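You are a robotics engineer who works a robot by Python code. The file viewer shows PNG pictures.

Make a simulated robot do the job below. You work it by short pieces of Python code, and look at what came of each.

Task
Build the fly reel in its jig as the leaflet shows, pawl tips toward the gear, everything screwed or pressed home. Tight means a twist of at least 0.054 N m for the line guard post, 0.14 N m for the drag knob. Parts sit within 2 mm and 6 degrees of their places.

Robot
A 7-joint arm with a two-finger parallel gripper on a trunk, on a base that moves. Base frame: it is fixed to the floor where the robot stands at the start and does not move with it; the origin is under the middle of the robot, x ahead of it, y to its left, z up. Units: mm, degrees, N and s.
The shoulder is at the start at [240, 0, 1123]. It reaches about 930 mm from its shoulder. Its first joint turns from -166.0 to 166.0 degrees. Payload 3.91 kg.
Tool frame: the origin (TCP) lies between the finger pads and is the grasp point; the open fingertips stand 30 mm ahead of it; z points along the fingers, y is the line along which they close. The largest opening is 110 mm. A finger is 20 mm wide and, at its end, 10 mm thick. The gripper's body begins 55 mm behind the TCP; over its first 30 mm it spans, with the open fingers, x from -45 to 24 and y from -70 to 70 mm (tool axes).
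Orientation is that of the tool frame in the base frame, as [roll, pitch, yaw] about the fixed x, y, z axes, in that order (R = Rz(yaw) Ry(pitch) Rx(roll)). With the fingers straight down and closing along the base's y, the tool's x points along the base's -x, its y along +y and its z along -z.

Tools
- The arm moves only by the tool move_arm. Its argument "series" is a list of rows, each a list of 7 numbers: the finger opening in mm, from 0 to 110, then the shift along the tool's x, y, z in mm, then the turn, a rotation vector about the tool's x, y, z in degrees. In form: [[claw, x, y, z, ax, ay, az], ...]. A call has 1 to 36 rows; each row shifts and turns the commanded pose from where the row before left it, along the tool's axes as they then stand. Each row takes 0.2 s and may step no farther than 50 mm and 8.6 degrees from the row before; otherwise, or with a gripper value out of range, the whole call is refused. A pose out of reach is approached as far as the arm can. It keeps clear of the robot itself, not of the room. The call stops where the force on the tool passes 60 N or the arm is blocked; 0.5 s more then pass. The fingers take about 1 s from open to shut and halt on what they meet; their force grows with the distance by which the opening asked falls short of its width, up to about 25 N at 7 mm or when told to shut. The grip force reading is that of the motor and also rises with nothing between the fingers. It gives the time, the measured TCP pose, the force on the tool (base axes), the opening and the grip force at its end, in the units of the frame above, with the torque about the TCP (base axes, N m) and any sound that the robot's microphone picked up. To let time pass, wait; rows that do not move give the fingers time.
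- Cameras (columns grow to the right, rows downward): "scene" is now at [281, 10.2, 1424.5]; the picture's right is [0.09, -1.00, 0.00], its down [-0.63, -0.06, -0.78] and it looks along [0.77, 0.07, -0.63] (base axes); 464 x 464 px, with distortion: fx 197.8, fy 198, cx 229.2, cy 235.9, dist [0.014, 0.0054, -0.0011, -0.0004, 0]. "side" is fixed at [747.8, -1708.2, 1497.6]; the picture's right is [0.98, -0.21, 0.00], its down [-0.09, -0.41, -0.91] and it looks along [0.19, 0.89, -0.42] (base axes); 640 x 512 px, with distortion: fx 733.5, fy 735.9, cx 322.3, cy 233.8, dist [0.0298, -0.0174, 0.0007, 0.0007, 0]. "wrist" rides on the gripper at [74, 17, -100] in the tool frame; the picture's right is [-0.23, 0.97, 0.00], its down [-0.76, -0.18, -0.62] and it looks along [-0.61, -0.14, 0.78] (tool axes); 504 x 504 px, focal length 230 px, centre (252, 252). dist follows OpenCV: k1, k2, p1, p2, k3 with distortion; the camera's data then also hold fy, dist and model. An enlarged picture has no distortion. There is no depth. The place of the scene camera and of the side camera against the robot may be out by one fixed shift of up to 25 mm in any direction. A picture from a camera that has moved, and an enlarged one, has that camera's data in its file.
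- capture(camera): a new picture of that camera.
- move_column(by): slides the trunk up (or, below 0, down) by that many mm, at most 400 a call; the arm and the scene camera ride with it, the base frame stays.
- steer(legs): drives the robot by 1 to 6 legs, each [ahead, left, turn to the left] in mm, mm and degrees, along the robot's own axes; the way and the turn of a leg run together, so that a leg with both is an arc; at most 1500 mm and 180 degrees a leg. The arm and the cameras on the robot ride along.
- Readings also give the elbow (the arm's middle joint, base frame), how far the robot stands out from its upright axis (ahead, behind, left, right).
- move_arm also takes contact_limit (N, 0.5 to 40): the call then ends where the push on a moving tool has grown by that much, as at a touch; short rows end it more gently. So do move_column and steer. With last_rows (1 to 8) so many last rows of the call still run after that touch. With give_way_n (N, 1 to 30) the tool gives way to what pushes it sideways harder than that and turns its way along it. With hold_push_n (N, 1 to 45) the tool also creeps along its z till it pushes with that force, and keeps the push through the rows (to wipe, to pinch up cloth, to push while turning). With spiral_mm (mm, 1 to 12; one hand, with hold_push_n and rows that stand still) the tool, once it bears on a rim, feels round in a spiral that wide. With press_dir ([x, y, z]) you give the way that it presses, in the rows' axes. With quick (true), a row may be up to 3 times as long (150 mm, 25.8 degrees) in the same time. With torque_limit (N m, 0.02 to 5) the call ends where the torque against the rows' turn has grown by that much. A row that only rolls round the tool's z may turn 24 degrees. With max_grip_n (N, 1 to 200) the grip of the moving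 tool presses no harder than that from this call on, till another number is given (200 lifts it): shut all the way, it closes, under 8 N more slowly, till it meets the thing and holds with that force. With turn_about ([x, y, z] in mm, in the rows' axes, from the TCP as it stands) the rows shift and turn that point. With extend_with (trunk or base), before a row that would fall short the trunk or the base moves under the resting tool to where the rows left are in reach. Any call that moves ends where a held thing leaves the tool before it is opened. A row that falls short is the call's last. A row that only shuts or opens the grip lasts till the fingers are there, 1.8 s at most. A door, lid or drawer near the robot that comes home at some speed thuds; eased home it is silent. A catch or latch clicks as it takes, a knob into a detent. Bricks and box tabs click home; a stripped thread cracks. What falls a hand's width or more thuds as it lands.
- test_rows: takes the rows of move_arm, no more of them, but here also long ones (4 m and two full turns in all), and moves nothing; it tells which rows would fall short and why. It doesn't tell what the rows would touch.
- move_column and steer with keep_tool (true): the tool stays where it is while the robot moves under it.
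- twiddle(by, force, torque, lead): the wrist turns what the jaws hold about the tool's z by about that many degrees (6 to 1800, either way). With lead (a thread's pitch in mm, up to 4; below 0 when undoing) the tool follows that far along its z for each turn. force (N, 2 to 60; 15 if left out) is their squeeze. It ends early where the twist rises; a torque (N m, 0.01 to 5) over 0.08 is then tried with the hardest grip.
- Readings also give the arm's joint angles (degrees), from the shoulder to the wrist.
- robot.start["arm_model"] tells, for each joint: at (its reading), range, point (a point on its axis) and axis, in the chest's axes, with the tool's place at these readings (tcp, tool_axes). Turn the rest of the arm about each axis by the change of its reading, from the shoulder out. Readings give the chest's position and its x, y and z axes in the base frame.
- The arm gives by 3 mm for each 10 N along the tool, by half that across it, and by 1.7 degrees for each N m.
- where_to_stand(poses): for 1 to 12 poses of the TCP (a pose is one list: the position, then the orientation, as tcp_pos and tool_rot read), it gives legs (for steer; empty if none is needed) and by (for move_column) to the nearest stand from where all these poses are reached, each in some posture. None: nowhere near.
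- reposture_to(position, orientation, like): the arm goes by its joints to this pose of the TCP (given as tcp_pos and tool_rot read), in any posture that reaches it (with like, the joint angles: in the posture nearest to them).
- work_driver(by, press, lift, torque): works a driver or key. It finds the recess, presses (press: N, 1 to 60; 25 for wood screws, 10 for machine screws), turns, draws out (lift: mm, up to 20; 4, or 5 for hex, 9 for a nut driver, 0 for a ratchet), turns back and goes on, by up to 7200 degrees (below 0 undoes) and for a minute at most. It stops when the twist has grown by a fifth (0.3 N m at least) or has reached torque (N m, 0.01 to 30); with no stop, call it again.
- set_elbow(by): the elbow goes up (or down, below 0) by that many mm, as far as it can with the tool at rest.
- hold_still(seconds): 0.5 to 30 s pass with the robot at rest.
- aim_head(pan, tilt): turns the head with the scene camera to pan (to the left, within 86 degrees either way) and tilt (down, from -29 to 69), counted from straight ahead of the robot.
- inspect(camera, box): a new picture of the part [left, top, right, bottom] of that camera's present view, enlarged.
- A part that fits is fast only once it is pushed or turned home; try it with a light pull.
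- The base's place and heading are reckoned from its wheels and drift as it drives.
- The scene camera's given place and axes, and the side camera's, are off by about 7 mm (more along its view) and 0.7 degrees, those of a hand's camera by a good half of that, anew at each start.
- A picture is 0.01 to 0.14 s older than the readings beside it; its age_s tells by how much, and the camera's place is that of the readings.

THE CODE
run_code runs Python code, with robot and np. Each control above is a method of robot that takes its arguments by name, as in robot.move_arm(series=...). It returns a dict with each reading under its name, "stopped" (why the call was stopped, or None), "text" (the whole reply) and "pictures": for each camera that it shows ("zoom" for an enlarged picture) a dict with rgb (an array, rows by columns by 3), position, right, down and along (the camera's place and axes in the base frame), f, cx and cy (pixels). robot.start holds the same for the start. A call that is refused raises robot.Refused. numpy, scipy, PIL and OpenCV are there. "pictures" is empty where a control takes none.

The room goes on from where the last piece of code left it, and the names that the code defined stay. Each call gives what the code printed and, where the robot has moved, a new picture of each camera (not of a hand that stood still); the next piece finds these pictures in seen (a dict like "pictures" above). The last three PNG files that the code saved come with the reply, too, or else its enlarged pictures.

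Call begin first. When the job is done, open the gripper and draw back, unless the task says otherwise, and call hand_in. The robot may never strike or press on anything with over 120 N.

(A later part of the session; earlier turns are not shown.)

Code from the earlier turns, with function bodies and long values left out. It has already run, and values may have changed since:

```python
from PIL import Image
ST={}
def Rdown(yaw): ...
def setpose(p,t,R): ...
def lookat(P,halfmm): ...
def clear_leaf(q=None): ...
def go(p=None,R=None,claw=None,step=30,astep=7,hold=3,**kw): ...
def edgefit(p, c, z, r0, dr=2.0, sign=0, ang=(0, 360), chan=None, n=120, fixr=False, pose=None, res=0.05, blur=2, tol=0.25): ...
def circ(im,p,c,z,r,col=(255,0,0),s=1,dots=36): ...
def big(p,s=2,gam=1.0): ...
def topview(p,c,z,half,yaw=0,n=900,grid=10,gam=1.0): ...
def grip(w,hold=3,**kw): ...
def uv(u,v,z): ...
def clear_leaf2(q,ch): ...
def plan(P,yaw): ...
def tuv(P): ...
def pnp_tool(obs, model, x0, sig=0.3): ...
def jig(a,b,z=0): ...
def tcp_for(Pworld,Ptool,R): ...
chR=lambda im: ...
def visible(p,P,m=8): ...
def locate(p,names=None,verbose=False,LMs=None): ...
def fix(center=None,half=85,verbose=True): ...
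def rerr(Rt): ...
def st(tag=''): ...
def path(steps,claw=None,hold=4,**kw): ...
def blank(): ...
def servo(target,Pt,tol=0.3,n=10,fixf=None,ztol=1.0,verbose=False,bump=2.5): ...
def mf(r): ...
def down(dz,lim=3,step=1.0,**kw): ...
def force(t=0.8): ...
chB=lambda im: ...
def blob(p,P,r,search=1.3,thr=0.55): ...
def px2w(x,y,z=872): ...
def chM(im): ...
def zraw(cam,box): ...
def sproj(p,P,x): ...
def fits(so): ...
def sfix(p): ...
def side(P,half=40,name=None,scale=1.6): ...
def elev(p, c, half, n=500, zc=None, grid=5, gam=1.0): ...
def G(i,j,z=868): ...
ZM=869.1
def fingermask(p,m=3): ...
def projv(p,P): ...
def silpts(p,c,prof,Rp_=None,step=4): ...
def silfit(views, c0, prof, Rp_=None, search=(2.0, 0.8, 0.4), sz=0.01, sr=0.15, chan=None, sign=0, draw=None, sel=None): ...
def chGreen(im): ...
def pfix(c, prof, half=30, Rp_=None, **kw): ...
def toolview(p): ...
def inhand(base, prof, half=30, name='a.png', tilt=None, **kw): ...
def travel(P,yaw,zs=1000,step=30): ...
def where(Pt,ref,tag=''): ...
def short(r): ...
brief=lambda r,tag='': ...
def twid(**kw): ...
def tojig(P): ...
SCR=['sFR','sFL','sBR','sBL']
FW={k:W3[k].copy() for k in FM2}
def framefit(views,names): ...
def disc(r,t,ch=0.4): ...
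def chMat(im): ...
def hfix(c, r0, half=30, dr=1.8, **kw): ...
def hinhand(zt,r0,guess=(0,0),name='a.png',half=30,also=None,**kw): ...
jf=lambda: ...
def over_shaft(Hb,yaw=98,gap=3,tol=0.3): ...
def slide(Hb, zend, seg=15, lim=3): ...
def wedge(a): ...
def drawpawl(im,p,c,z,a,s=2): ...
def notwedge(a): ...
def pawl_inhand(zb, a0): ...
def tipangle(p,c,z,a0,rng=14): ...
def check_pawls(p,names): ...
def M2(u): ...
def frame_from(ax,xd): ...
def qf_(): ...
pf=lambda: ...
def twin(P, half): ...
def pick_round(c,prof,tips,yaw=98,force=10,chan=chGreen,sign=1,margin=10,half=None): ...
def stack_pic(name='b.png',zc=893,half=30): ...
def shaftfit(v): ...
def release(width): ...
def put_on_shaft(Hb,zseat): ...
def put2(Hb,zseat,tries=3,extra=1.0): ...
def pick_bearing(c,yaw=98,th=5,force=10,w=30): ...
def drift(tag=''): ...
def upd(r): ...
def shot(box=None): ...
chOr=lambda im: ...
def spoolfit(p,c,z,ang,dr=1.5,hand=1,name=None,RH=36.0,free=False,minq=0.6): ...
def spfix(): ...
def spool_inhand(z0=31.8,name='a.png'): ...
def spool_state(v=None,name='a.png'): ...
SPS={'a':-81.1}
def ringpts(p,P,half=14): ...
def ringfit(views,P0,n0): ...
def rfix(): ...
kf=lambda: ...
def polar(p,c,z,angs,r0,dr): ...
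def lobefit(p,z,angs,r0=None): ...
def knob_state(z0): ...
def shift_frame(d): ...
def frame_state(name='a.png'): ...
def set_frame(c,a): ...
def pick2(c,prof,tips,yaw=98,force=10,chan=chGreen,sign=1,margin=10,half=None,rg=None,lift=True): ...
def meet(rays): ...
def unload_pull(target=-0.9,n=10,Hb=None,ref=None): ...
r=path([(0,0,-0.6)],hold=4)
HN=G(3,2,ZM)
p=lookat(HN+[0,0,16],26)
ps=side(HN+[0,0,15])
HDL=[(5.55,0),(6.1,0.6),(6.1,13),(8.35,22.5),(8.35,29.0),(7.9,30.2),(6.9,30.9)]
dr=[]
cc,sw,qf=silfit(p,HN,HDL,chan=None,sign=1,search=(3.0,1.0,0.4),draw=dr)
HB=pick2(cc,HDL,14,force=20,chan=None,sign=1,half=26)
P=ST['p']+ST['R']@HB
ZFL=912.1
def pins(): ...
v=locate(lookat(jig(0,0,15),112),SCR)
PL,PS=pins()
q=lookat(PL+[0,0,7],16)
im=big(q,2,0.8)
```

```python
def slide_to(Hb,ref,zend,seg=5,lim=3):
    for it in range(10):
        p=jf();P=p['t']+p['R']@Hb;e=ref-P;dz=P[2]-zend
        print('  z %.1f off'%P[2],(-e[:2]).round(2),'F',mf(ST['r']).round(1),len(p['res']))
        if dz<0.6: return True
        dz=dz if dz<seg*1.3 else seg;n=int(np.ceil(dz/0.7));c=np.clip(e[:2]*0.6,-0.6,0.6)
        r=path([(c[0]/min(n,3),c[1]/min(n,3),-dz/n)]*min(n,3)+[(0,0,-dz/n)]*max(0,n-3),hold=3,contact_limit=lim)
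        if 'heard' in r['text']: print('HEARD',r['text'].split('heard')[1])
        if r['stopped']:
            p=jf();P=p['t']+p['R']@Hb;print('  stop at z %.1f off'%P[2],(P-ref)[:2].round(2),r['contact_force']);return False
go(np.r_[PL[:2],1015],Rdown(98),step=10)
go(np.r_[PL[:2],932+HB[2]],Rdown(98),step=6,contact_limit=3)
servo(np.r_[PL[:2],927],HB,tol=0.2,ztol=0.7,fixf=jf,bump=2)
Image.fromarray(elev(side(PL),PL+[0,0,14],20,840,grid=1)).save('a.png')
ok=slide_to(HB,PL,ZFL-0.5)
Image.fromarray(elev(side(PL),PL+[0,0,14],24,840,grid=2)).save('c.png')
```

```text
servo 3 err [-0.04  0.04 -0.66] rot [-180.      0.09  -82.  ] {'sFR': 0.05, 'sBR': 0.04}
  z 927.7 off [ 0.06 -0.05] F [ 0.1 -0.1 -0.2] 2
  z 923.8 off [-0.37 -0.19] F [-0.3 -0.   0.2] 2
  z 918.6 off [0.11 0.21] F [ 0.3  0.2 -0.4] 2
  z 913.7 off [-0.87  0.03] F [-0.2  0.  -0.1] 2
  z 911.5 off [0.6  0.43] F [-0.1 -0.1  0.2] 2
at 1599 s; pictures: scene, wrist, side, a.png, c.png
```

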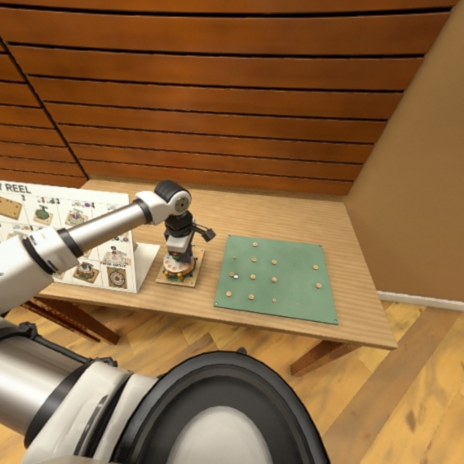

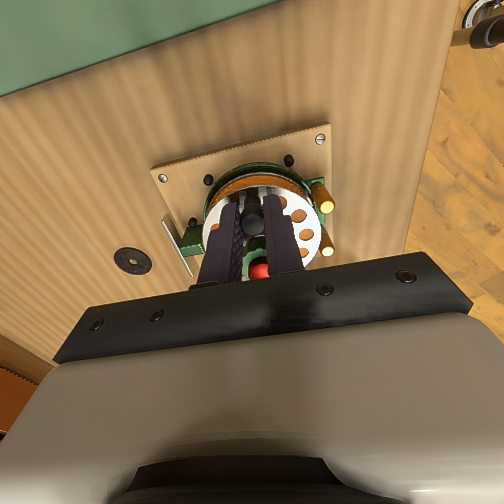

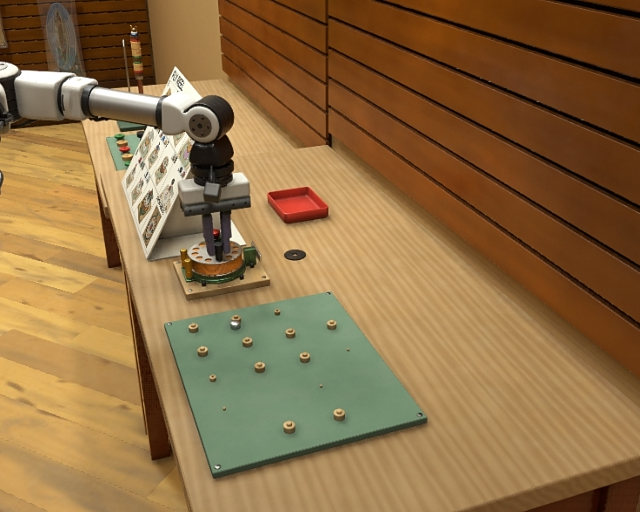

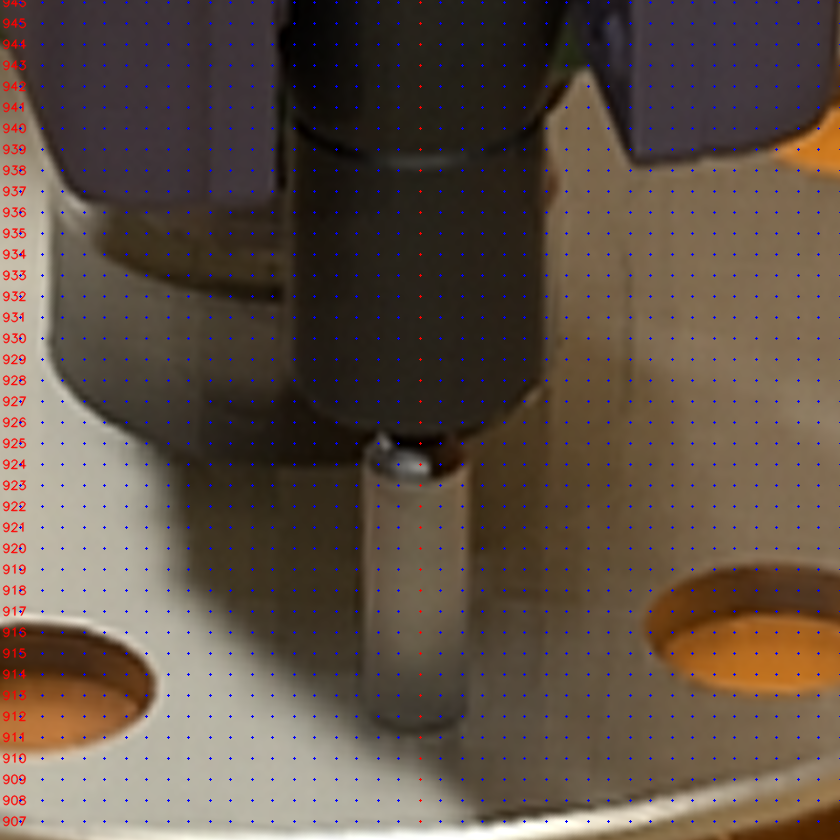

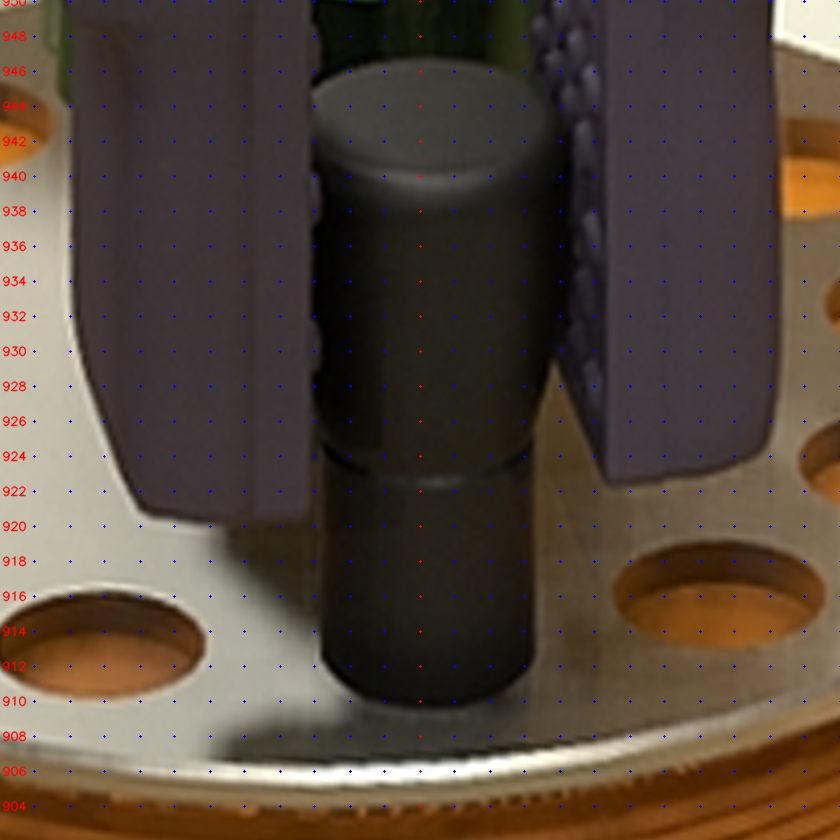

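```python
def press(Hb,ref,forces=(6,9,12,16)):
    for F in forces:
        r=path([(0,0,0)]*10,hold=0,hold_push_n=F);h=r['text'].split('heard')[1] if 'heard' in r['text'] else None
        print(F,'force',r['contact_force'],'T',r['torque'],'heard',h);where(Hb,ref)
        if h: return True
    return False
grip(0,max_grip_n=200)
print(press(HB,PL))
Image.fromarray(elev(side(PL),PL+[0,0,14],24,840,grid=2)).save('c.png')
P=np.r_[FW['shaft'][:2],905];Image.fromarray(elev(side(P,65),P,65,990,grid=5)).save('b.png')
```

```text
6 force [-0.4, -0.6, 6.9] T [0.04, 0.06, 0.0] heard : snap
 part-ref [ 0.6   0.02 -1.75] rot [-179.9    0.2  -82. ] 2
True
at 1602 s; pictures: scene, wrist, side, c.png, b.png
```

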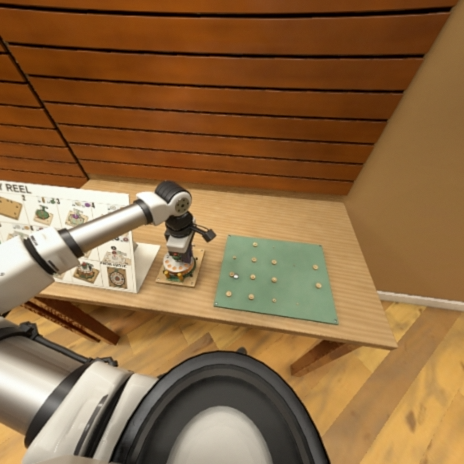

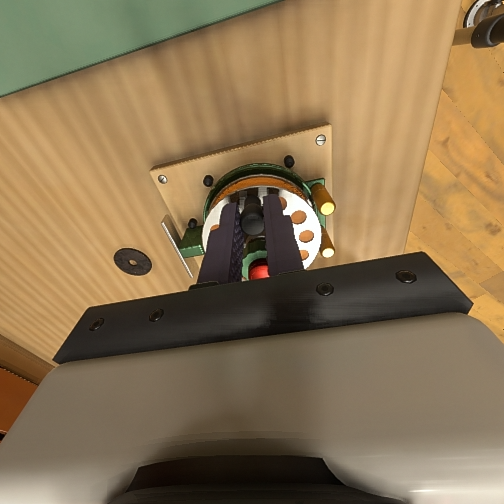

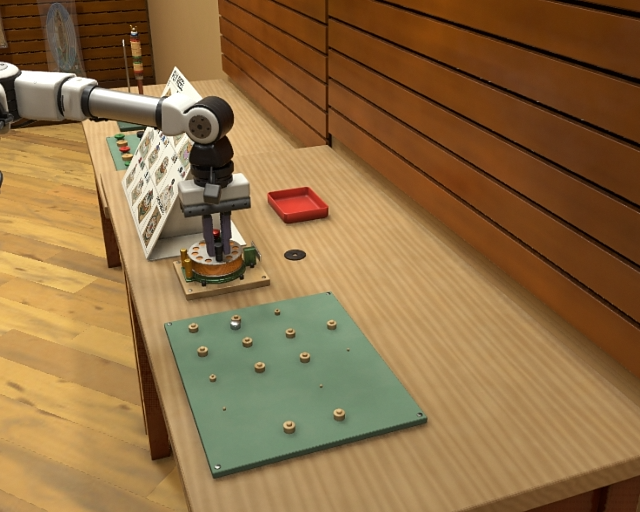

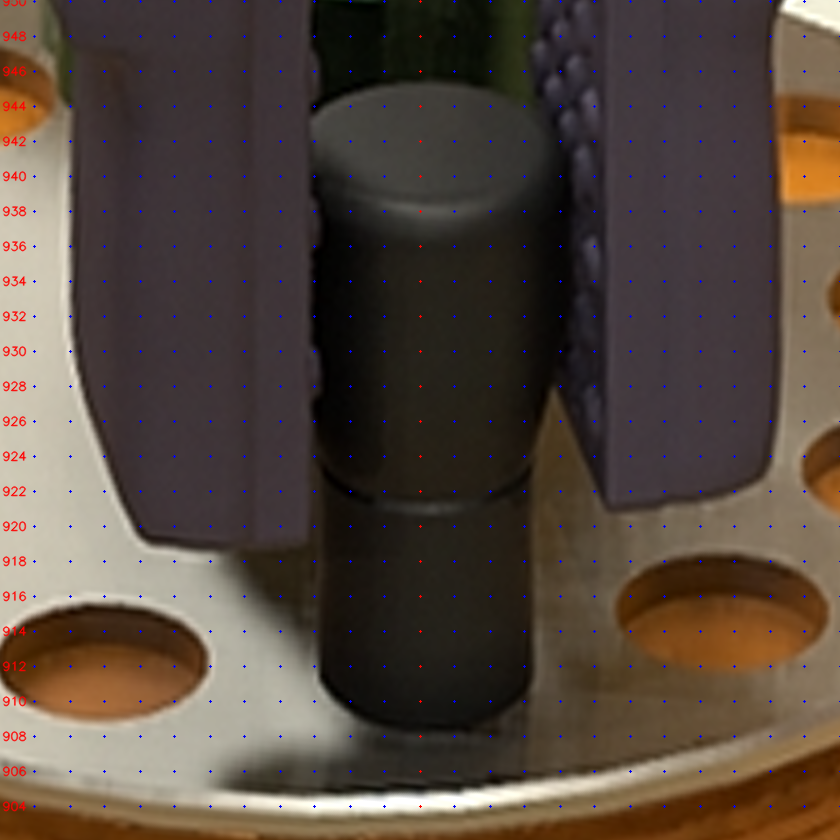

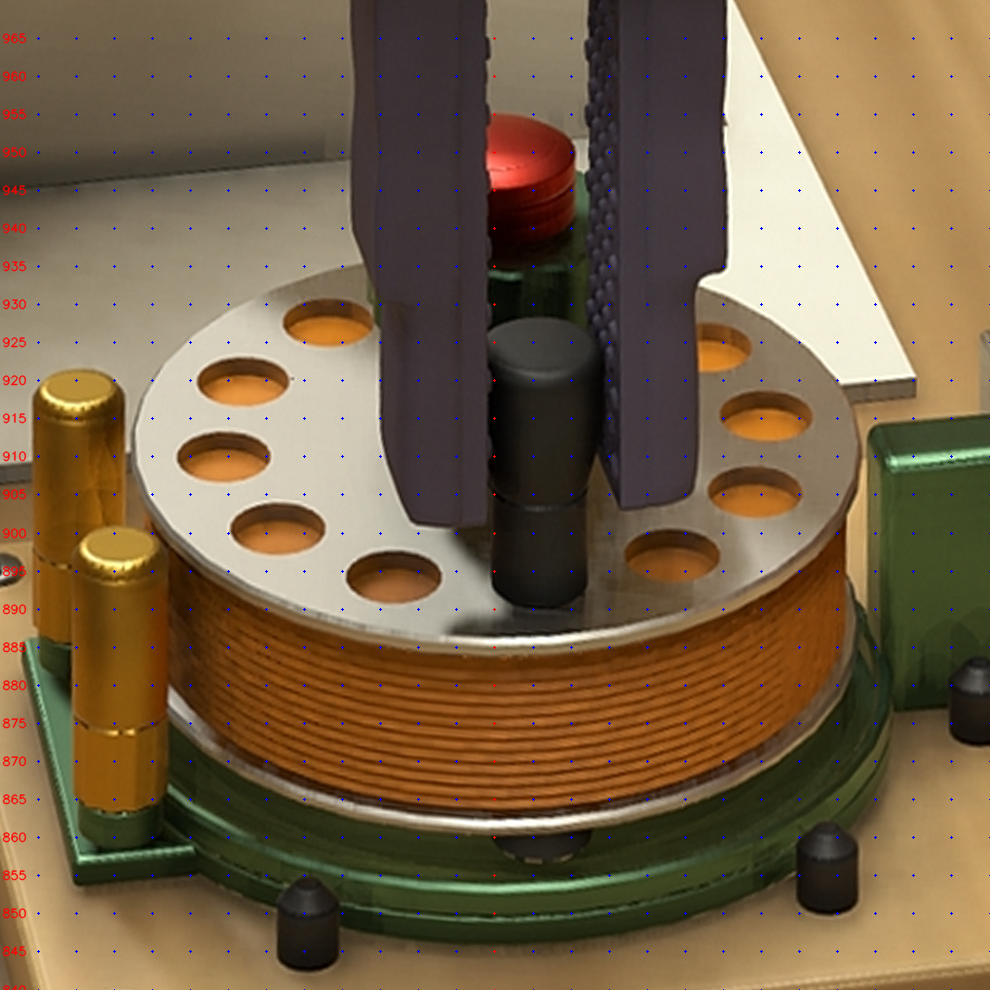

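```python
def unload(Hb,ref,zmax=1.3,target=-0.6,n=9):
    r=upd(robot.hold_still(seconds=0.6));F=mf(r)[2]
    for i in range(n):
        d=float(np.clip(F*0.3*0.7,0.6,2.0))
        r=path([(0,0,d)],hold=5);F=mf(r)[2]
        p=jf();e=(p['t']+p['R']@Hb-ref);print(' up',round(d,1),'F',mf(r).round(2),'e',e.round(2),'heard' in r['text'])
        if F<target or e[2]>zmax: break
    return e,F
e,F=unload(HB,PL)
Image.fromarray(elev(side(PL),PL+[0,0,14],24,840,grid=2)).save('c.png')
```

```text
up 1.5 F [ 0.49 -1.69  2.73] e [ 0.51  0.14 -1.58] False
 up 0.6 F [ 0.24 -0.13  0.99] e [ 0.52  0.18 -1.25] False
 up 0.6 F [0.18 0.02 0.63] e [ 0.51  0.16 -1.26] False
 up 0.6 F [-0.07  0.1   0.29] e [ 0.51  0.1  -1.07] False
 up 0.6 F [ 0.7   0.18 -1.19] e [-0.29 -0.2  -0.55] False
at 1609 s; pictures: scene, wrist, side, c.png
```

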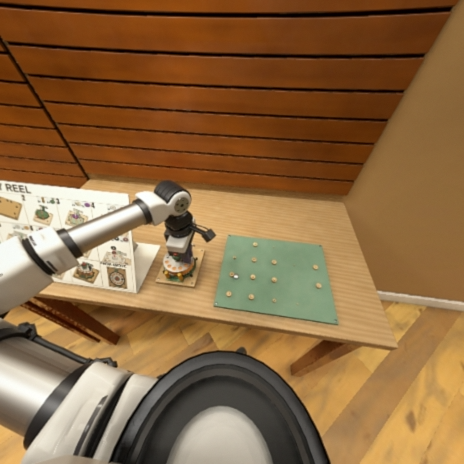

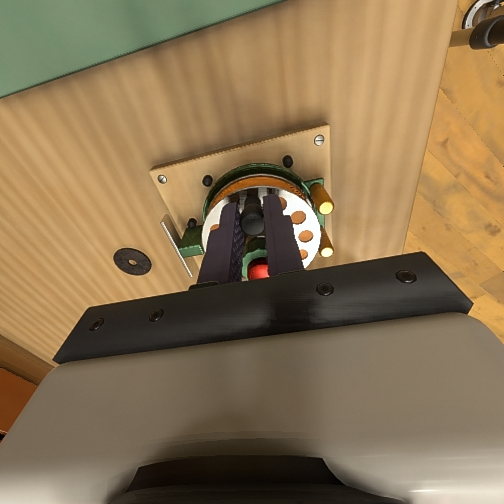

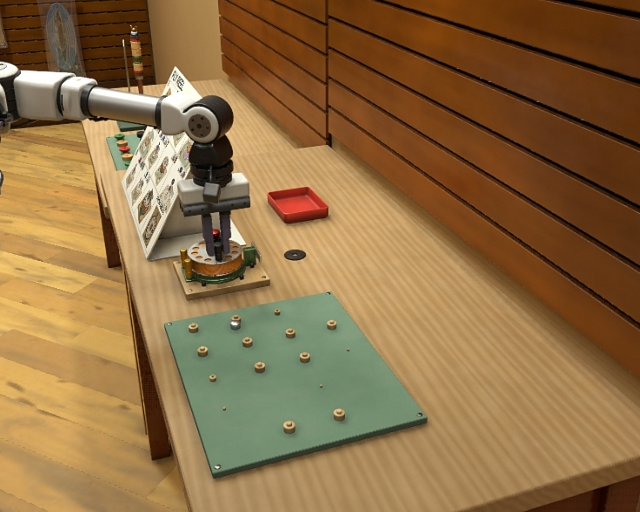

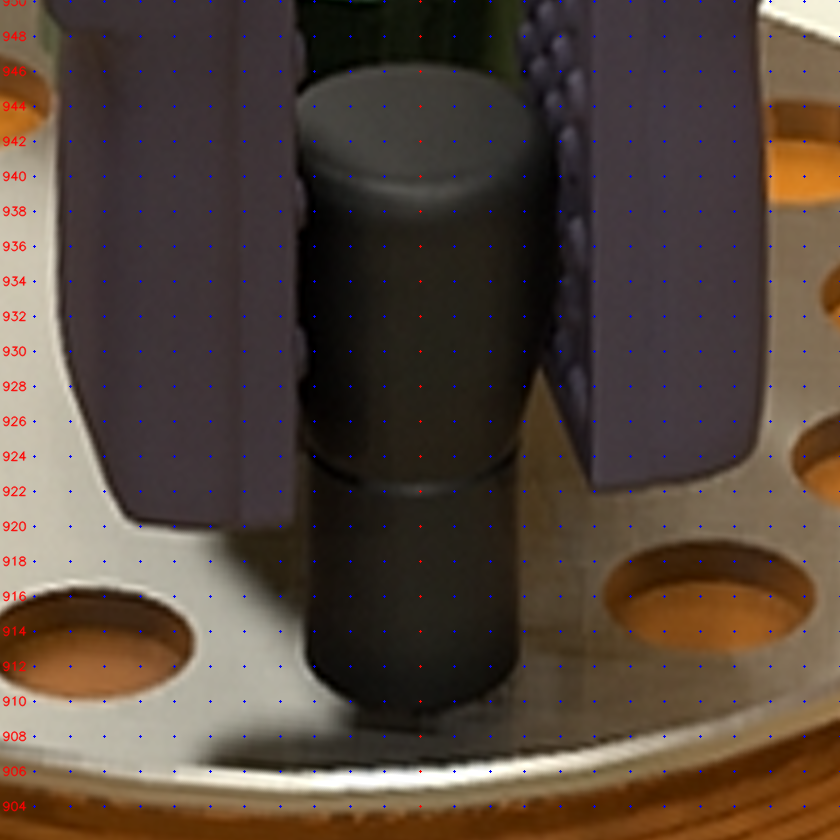

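```python
brief(grip(26));path([(0,0,4)]*9)
CW=uv(709,-841,ZM)
travel(CW,98,zs=1010);grip(30);go(CW+[0,0,58],Rdown(98),step=10);print(ST['r']['joint angles'])
p=lookat(CW+[0,0,5],22);Image.fromarray(big(p,2,0.8)).save('c.png');Image.fromarray(topview(p,CW[:2],ZM+8,24,0,960,grid=5,gam=0.8)).save('a.png')
ps=side(CW);Image.fromarray(elev(ps,CW+[0,0,6],18,900,grid=1,gam=0.8)).save('b.png')
```

```text
t 1610.6 p [814.5, -576.8, 956.2] rot [-180.0, 0.0, -82.0] F [0.4, 0.1, -0.5] T [0.0, -0.04, 0.0] w 25.5 g 0.0 ['mean force: [0.17, 0.2, -0.34]']
[-68.5, 97.4, 97.3, 132.3, 89.5, 79.7, 27.4]
at 1620 s; pictures: scene, wrist, side, c.png, a.png, b.png
```

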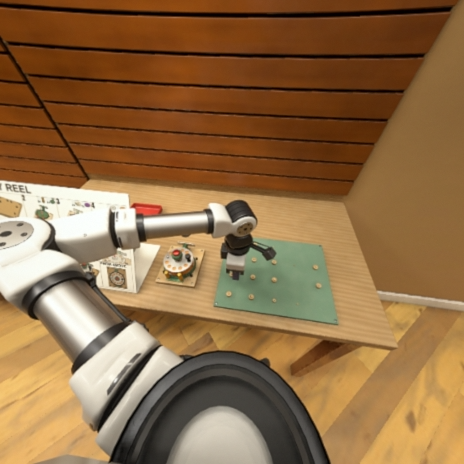

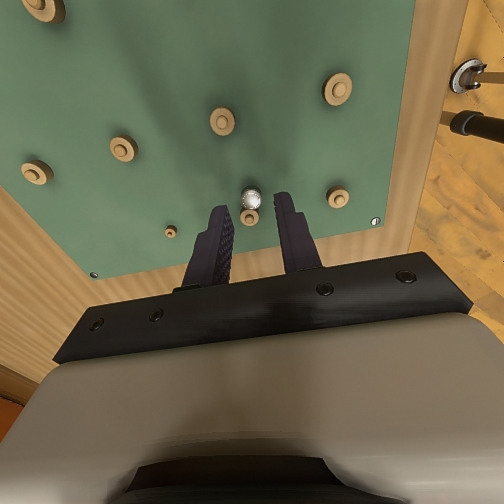

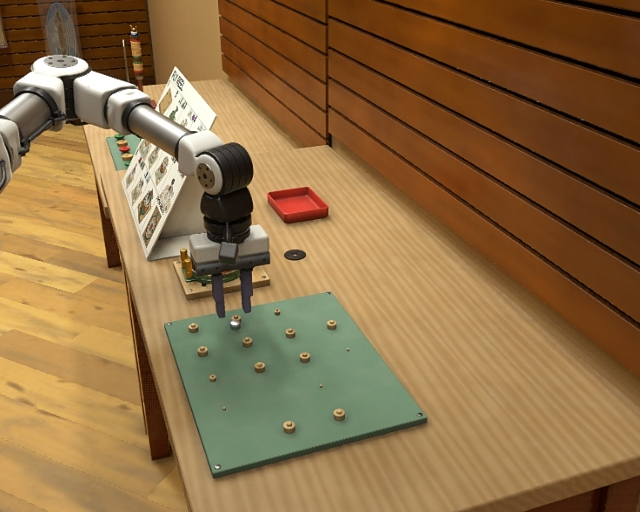

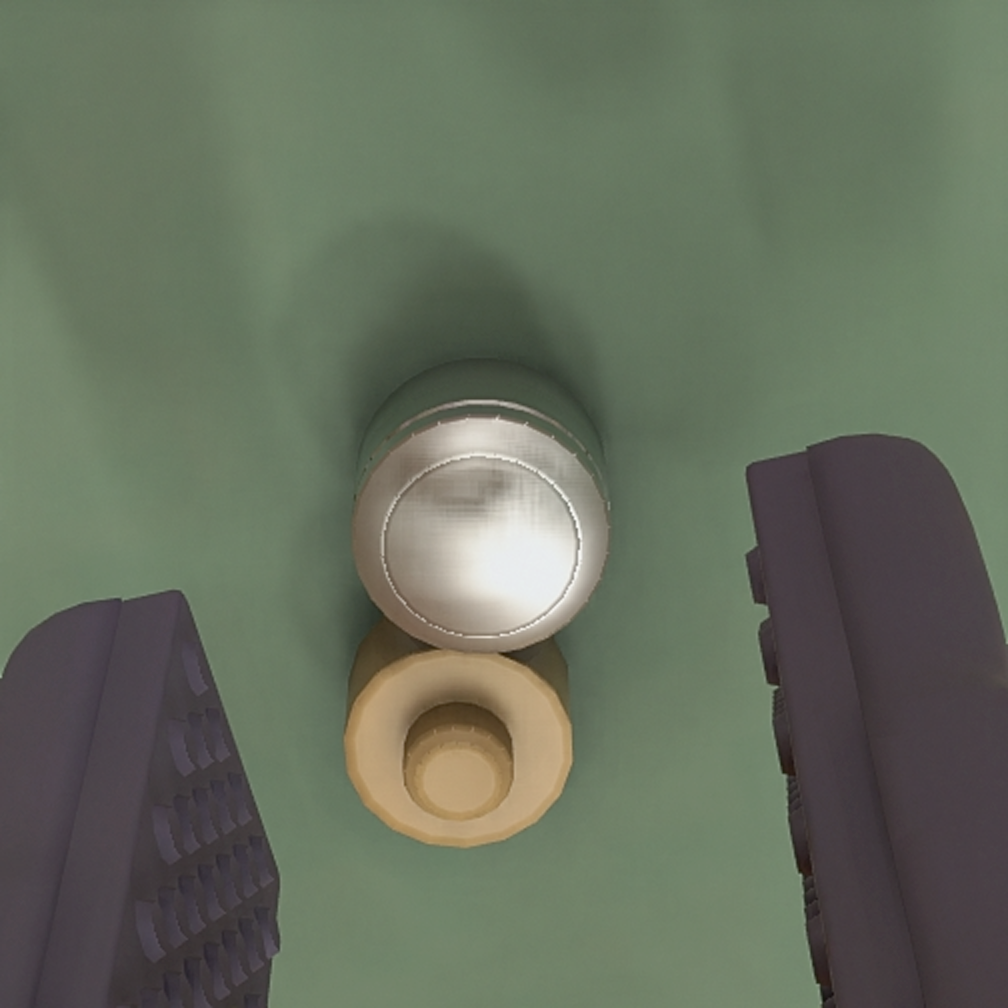

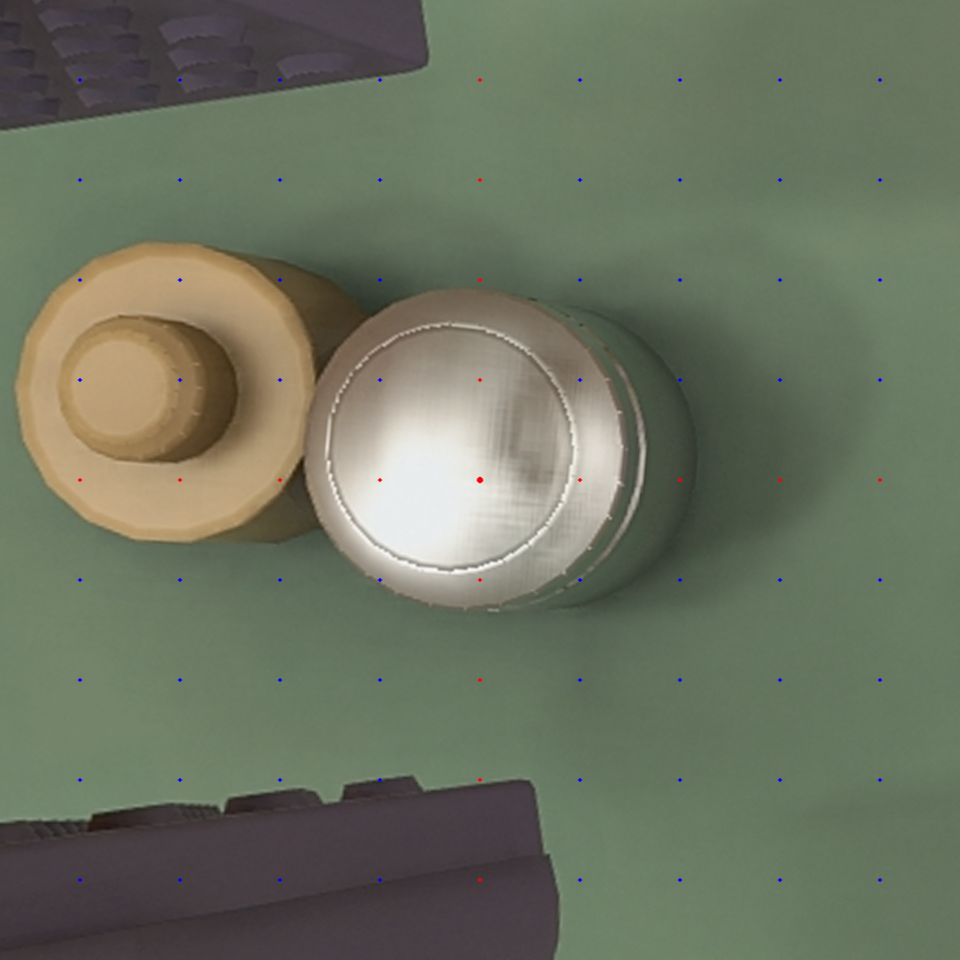

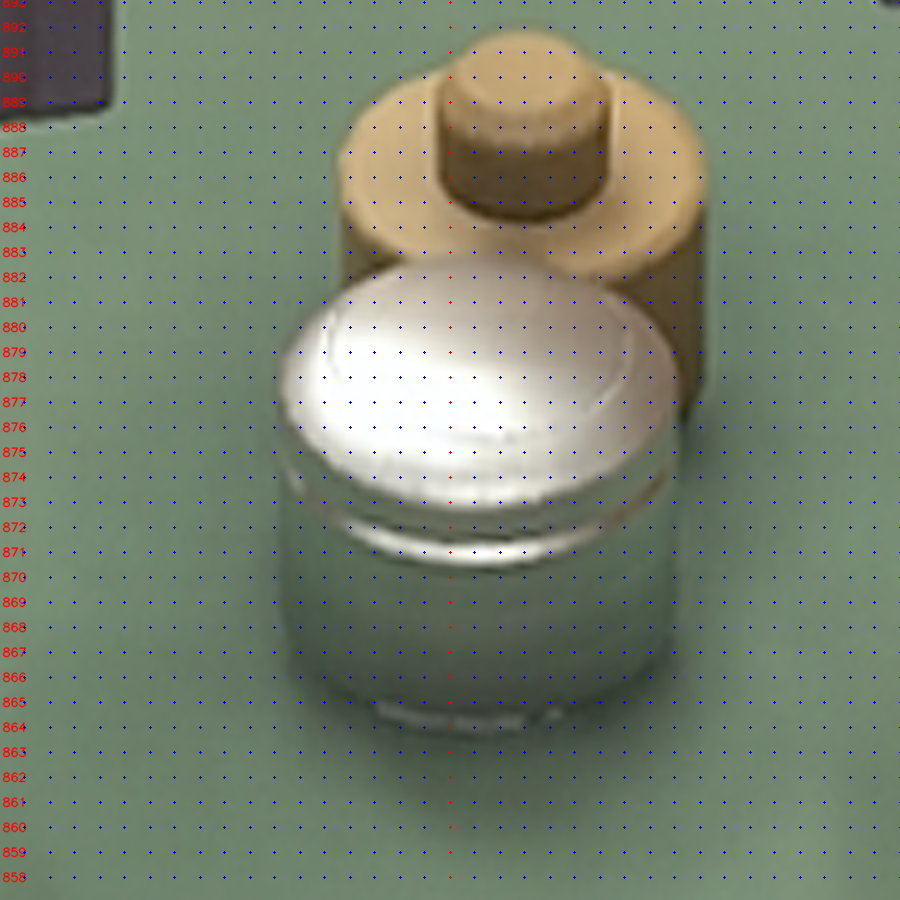

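```python
ZC=9.0
x,qf=edgefit(p,CW[:2]+[1.5,0.3],ZM+ZC,7.95,0.8,sign=0,fixr=True);x,qf=edgefit(p,x,ZM+ZC,7.95,0.4,sign=0);print(x,qf)
CW=np.r_[x[:2],ZM];RC=float(x[2])
cf=lambda:hfix(CW+[0,0,ZC],RC,half=20,dr=0.9,sign=0)
def cf():
    p=lookat(CW+[0,0,ZC],20);c=CW+[0,0,ZC]
    x,qf=edgefit(p,c,c[2],RC,1.6,fixr=True,sign=-1,chan=chR);x,qf=edgefit(p,x,c[2],RC,0.35,sign=0)
    setpose(p,p['t']+np.r_[c[:2]-x[:2],0],p['R']);p['res']=(round(float(x[2]),2),round(float(qf),2));ST['p']=p['t'].copy();ST['R']=p['R'].copy();return p
grip(26);go(CW+[0,0,50],Rdown(79),step=5)
servo(CW+[0,0,48],[0,0,0],tol=0.9,ztol=2.5,fixf=cf,verbose=True)
r=go(CW+[0,0,34],Rdown(79),step=3,contact_limit=2);assert not r['stopped']
p=servo(CW+[0,0,32.8],[0,0,0],tol=0.45,ztol=0.6,fixf=cf,verbose=True);assert p['res'][1]>0.5
Image.fromarray(big(p,2,0.8)).save('b.png')
grip(20);grip(0,max_grip_n=5);r=grip(0,max_grip_n=20);brief(r)
zb=p['t'][2]-ZM
path([(-0.1,-0.5,2)]*3+[(0,0,5)]*6)
HT=hinhand(zb-ZC,RC,half=20,sign=-1,chan=chR);HB=HT+[0,0,ZC];print(HB)
P=ST['p']+ST['R']@HB;Image.fromarray(elev(side(P),P+[0,0,6],20,800,grid=2,gam=0.8)).save('c.png')
```

```text
[ 824.529 -729.457    7.897] 0.9916666666666667
  err [ 0.03 -0.27 -0.32] (7.88, 0.98)
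servo 0 err [ 0.03 -0.27 -0.32] rot [-179.99   -0.   -101.05] (7.88, 0.98)
  err [-0.03 -0.95 -1.42] (7.9, 0.99)
  err [ 0.07 -0.35  0.41] (7.88, 0.97)
servo 1 err [ 0.07 -0.35  0.41] rot [-180.     -0.01 -100.97] (7.88, 0.97)
t 1628.8 p [824.5, -730.0, 901.0] rot [-180.0, 0.0, -101.0] F [0.2, 0.4, -0.4] T [-0.02, -0.02, -0.01] w 15.7 g 19.1 ['mean force: [-0.07, 0.12, 0.04]']
in hand [0.31 0.04 7.85] 0.8
[ 0.308  0.043 32.392]
at 1632 s; pictures: scene, wrist, side, b.png, a.png, c.png
```

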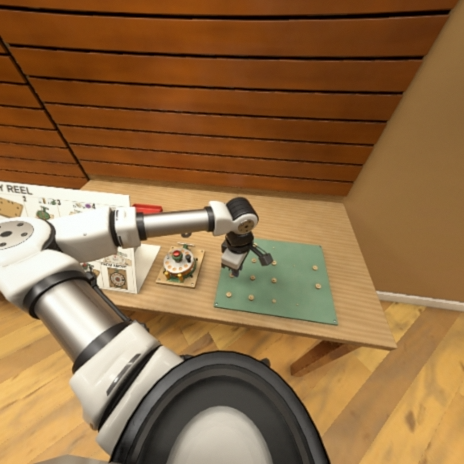

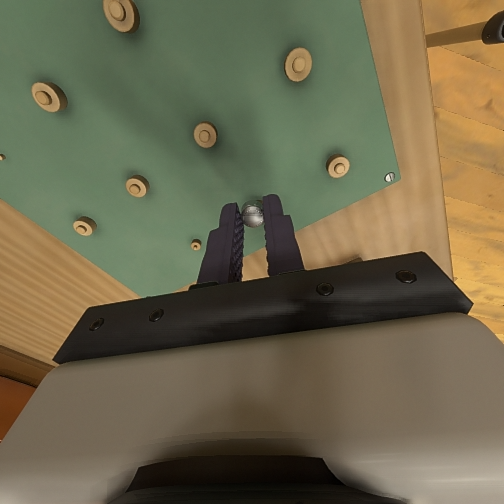

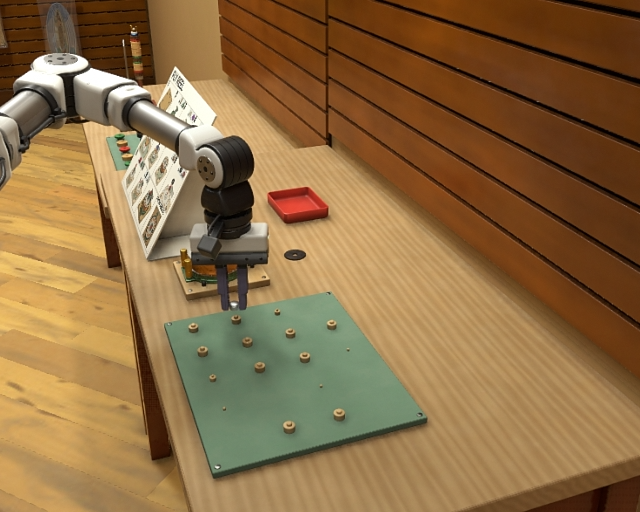

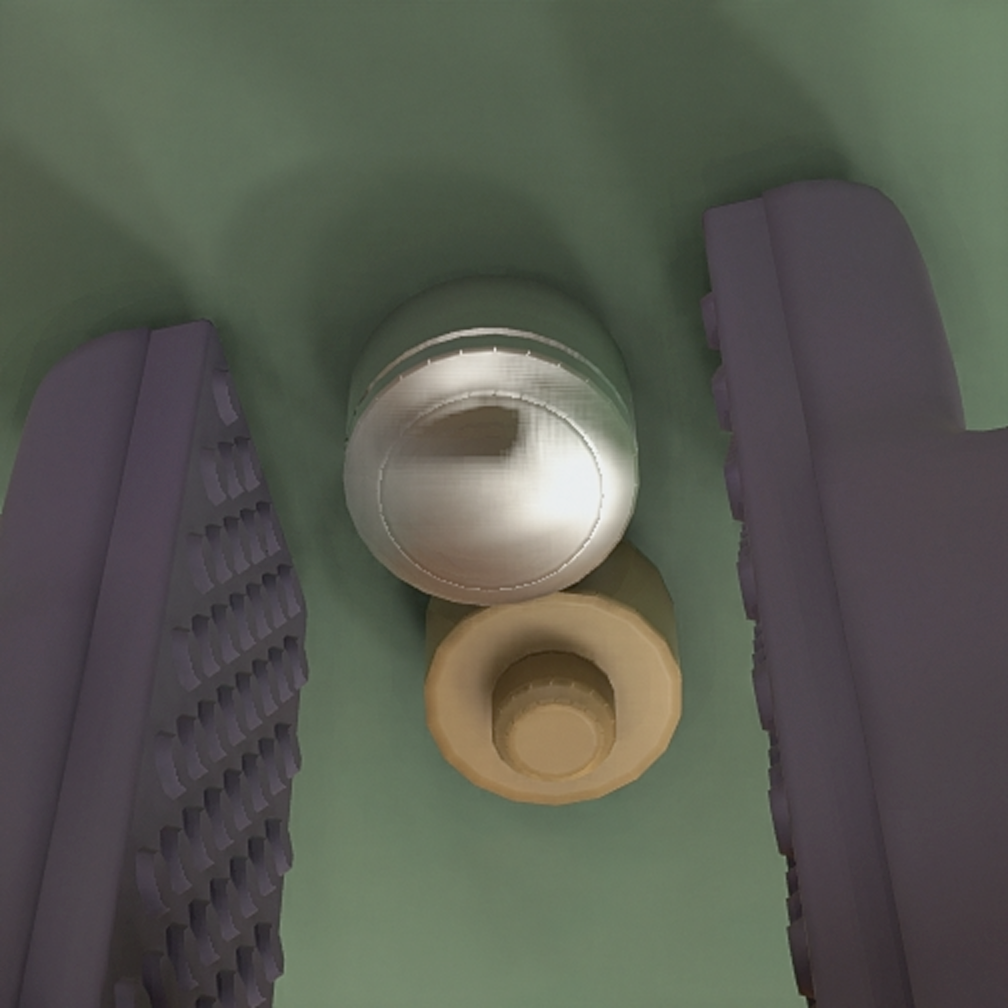

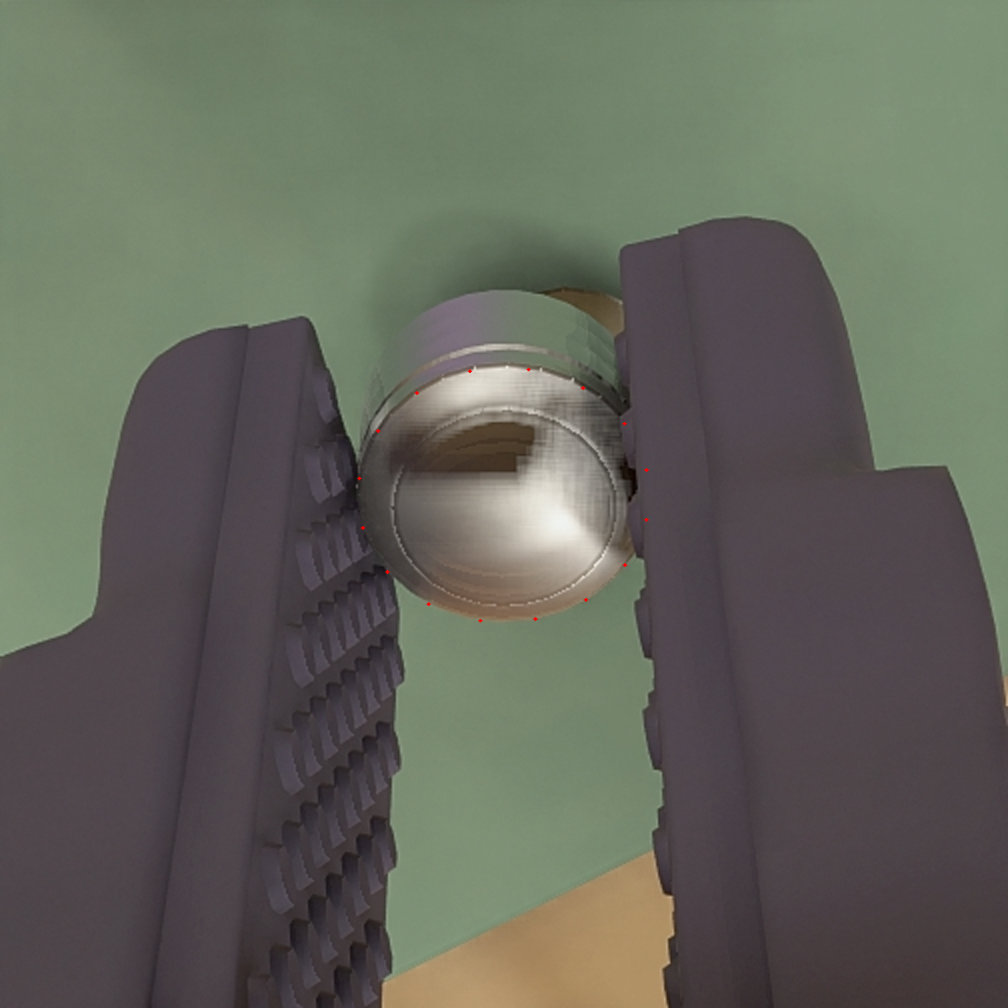

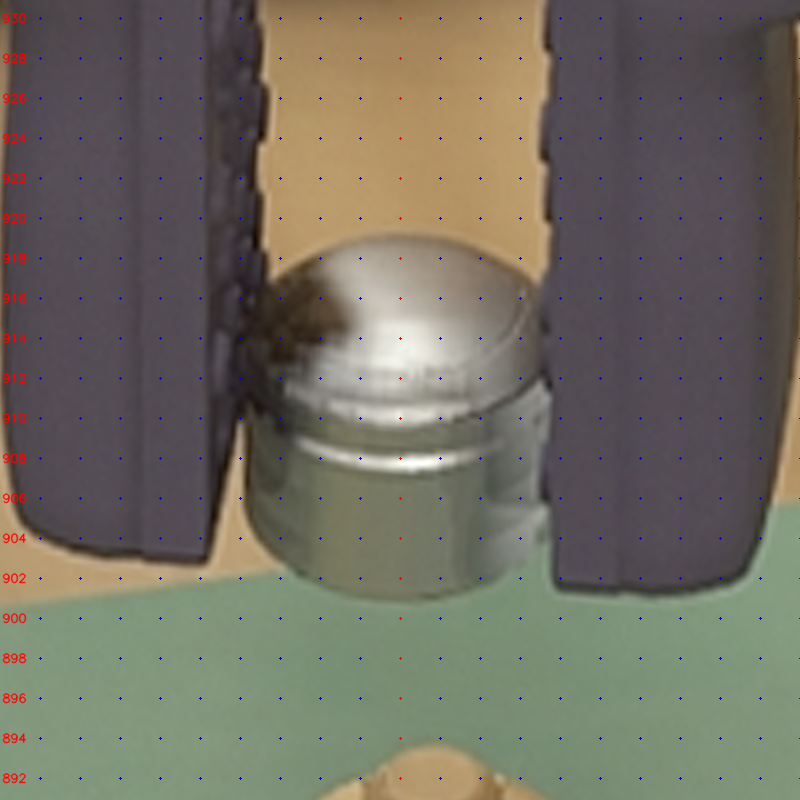

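```python
pt=toolview(lookat(ST['p']+ST['R']@np.array([0,0,26]),20))
print('bottom',edgefit(pt,HB,HB[2]-0.6,7.9,0.8,ang=(-55,50),fixr=True,n=60))
travel(jig(0,10,1015-872.3),98,zs=1015)
v=locate(lookat(jig(0,0,15),112),SCR);spool_state(v);PL,PS=pins();print(PL,PS,tojig(PS))
print(plan(np.r_[PS[:2],1000],98),plan(np.r_[PS[:2],944],98))
Image.fromarray(elev(side(PS),PS+[0,0,8],20,840,grid=1)).save('c.png')
```

```text
bottom (array([0.529, 0.141, 7.9  ]), np.float64(0.95))
spool off [-0.34  0.13] z by scale 912.01 angle vs frame -1.45 (9, 0.02, 6.07) {'sFR': 0.13, 'sFL': 0.09, 'sBR': 0.07, 'sBL': 0.09}
[ 813.974 -576.88   912.1  ] [ 807.008 -505.217  912.1  ] [ 1.232 37.432 39.8  ]
(array([-91.,  99.,  88., 114.,  81.,  88.,  67.]), np.float64(0.0), [382, 117, 69, 162]) (array([-91.,  95.,  94., 115.,  87.,  84.,  67.]), np.float64(0.0), [367, 86, 68, 155])
at 1635 s; pictures: scene, wrist, side, a.png, c.png
```

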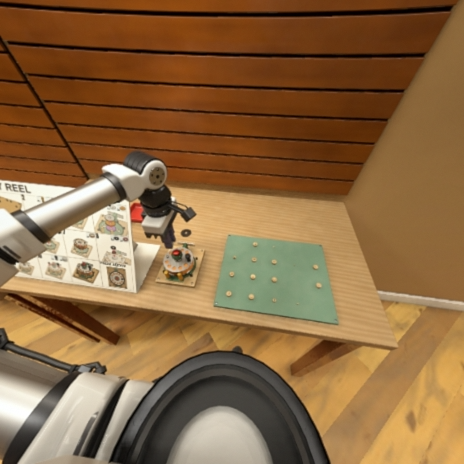

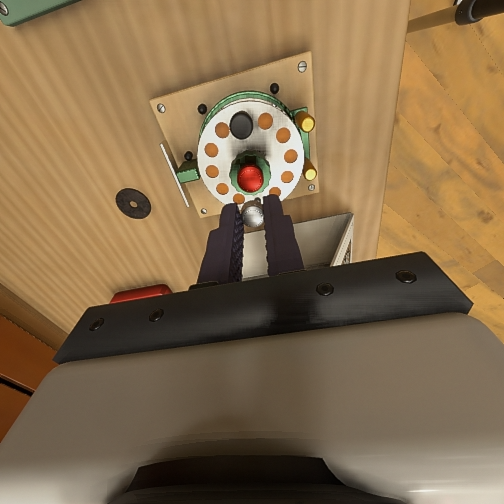

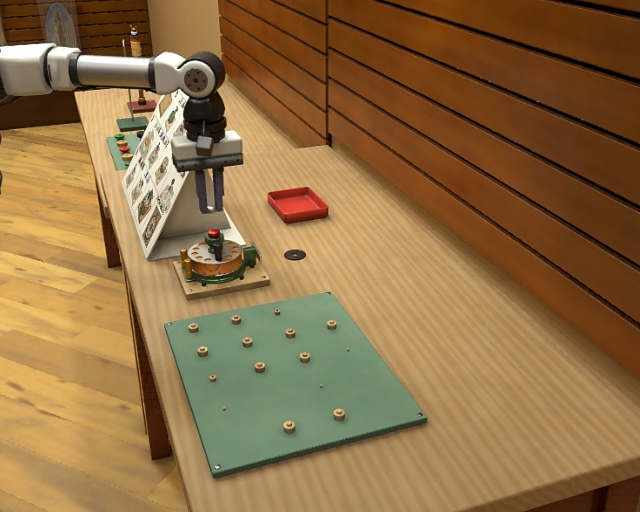

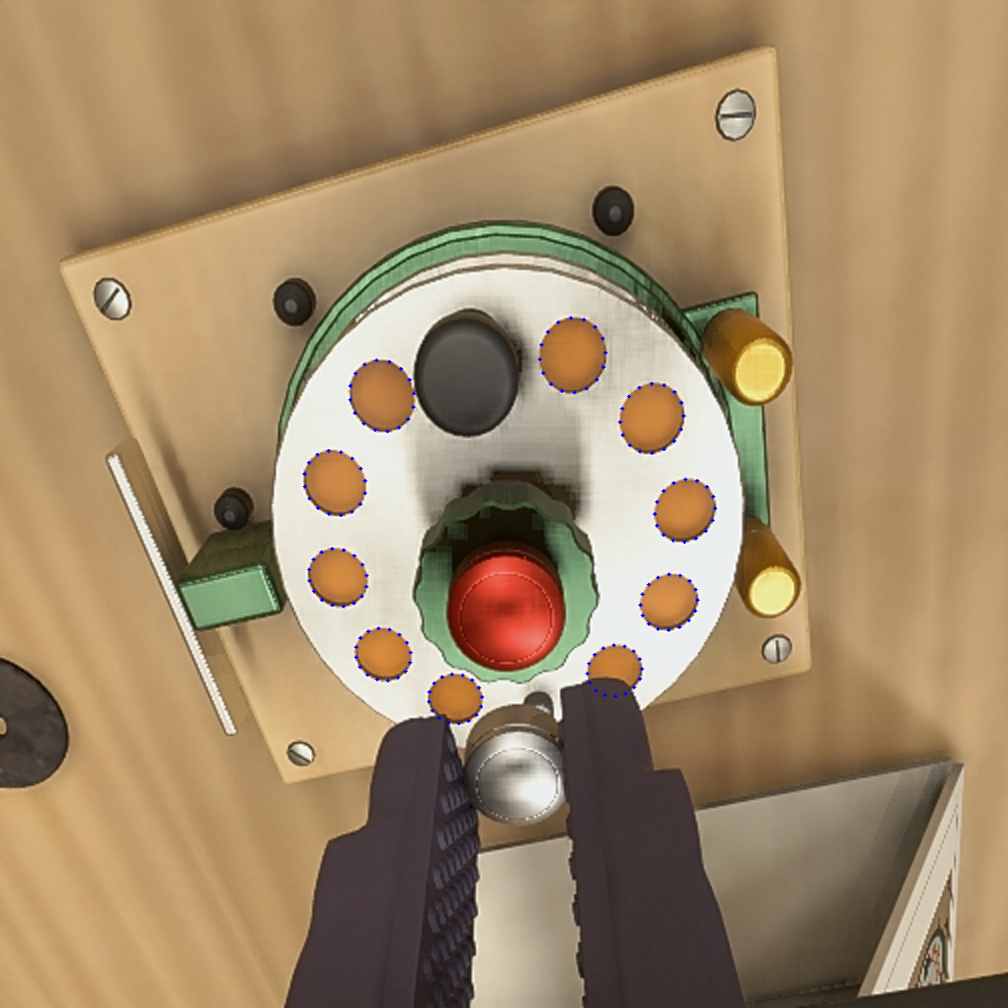

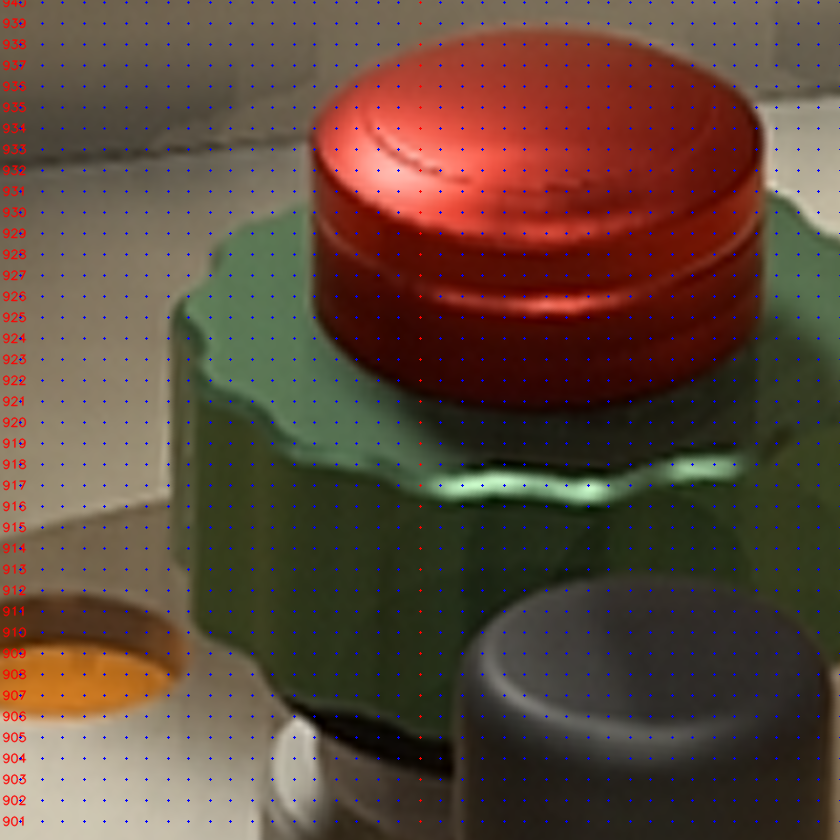

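```python
HB=np.array([0.45,0.08,32.4])
r=go(np.r_[PS[:2],1005],Rdown(98),step=4,contact_limit=3);print(clear_leaf());assert not r['stopped']
v=locate(lookat(jig(0,-5,15),118),SCR);spool_state(v,name=None);PL,PS=pins();print(PS)
q=lookat(PS+[0,0,4],16);setpose(q,v['t'],v['R'])
im=big(q,2,0.8);circ(im,q,PS,ZFL,3.5,s=2,dots=16);circ(im,q,PS,ZFL+6,3.5,s=2,dots=16,col=(0,0,255));Image.fromarray(im).save('b.png')
r=go(np.r_[PS[:2],927+HB[2]],Rdown(98),step=4,contact_limit=2.5);assert not r['stopped']
jf_old=jf
jf=lambda:fix(jig(0,-25,10),110,verbose=False)
p=servo(np.r_[PS[:2],921.7],HB,tol=0.2,ztol=0.7,fixf=jf,bump=2);print(clear_leaf())
Image.fromarray(big(p,2,0.8)).save('a.png')
```

```text
[381, 119, 69, 162]
spool off [-0.31  0.12] z by scale 912.06 angle vs frame -1.42 (10, 0.01, 6.08) {'sFR': 0.1, 'sFL': 0.1, 'sBR': 0.03, 'sBL': 0.09}
[ 807.017 -505.234  912.1  ]
servo 10 err [-0.27 -0.1  -0.11] rot [-179.9    -0.12  -81.9 ] {'sFL': 0.05, 'sBR': 0.02, 'sBL': 0.03}
[370, 88, 67, 155]
at 1652 s; pictures: scene, wrist, side, b.png, a.png
```

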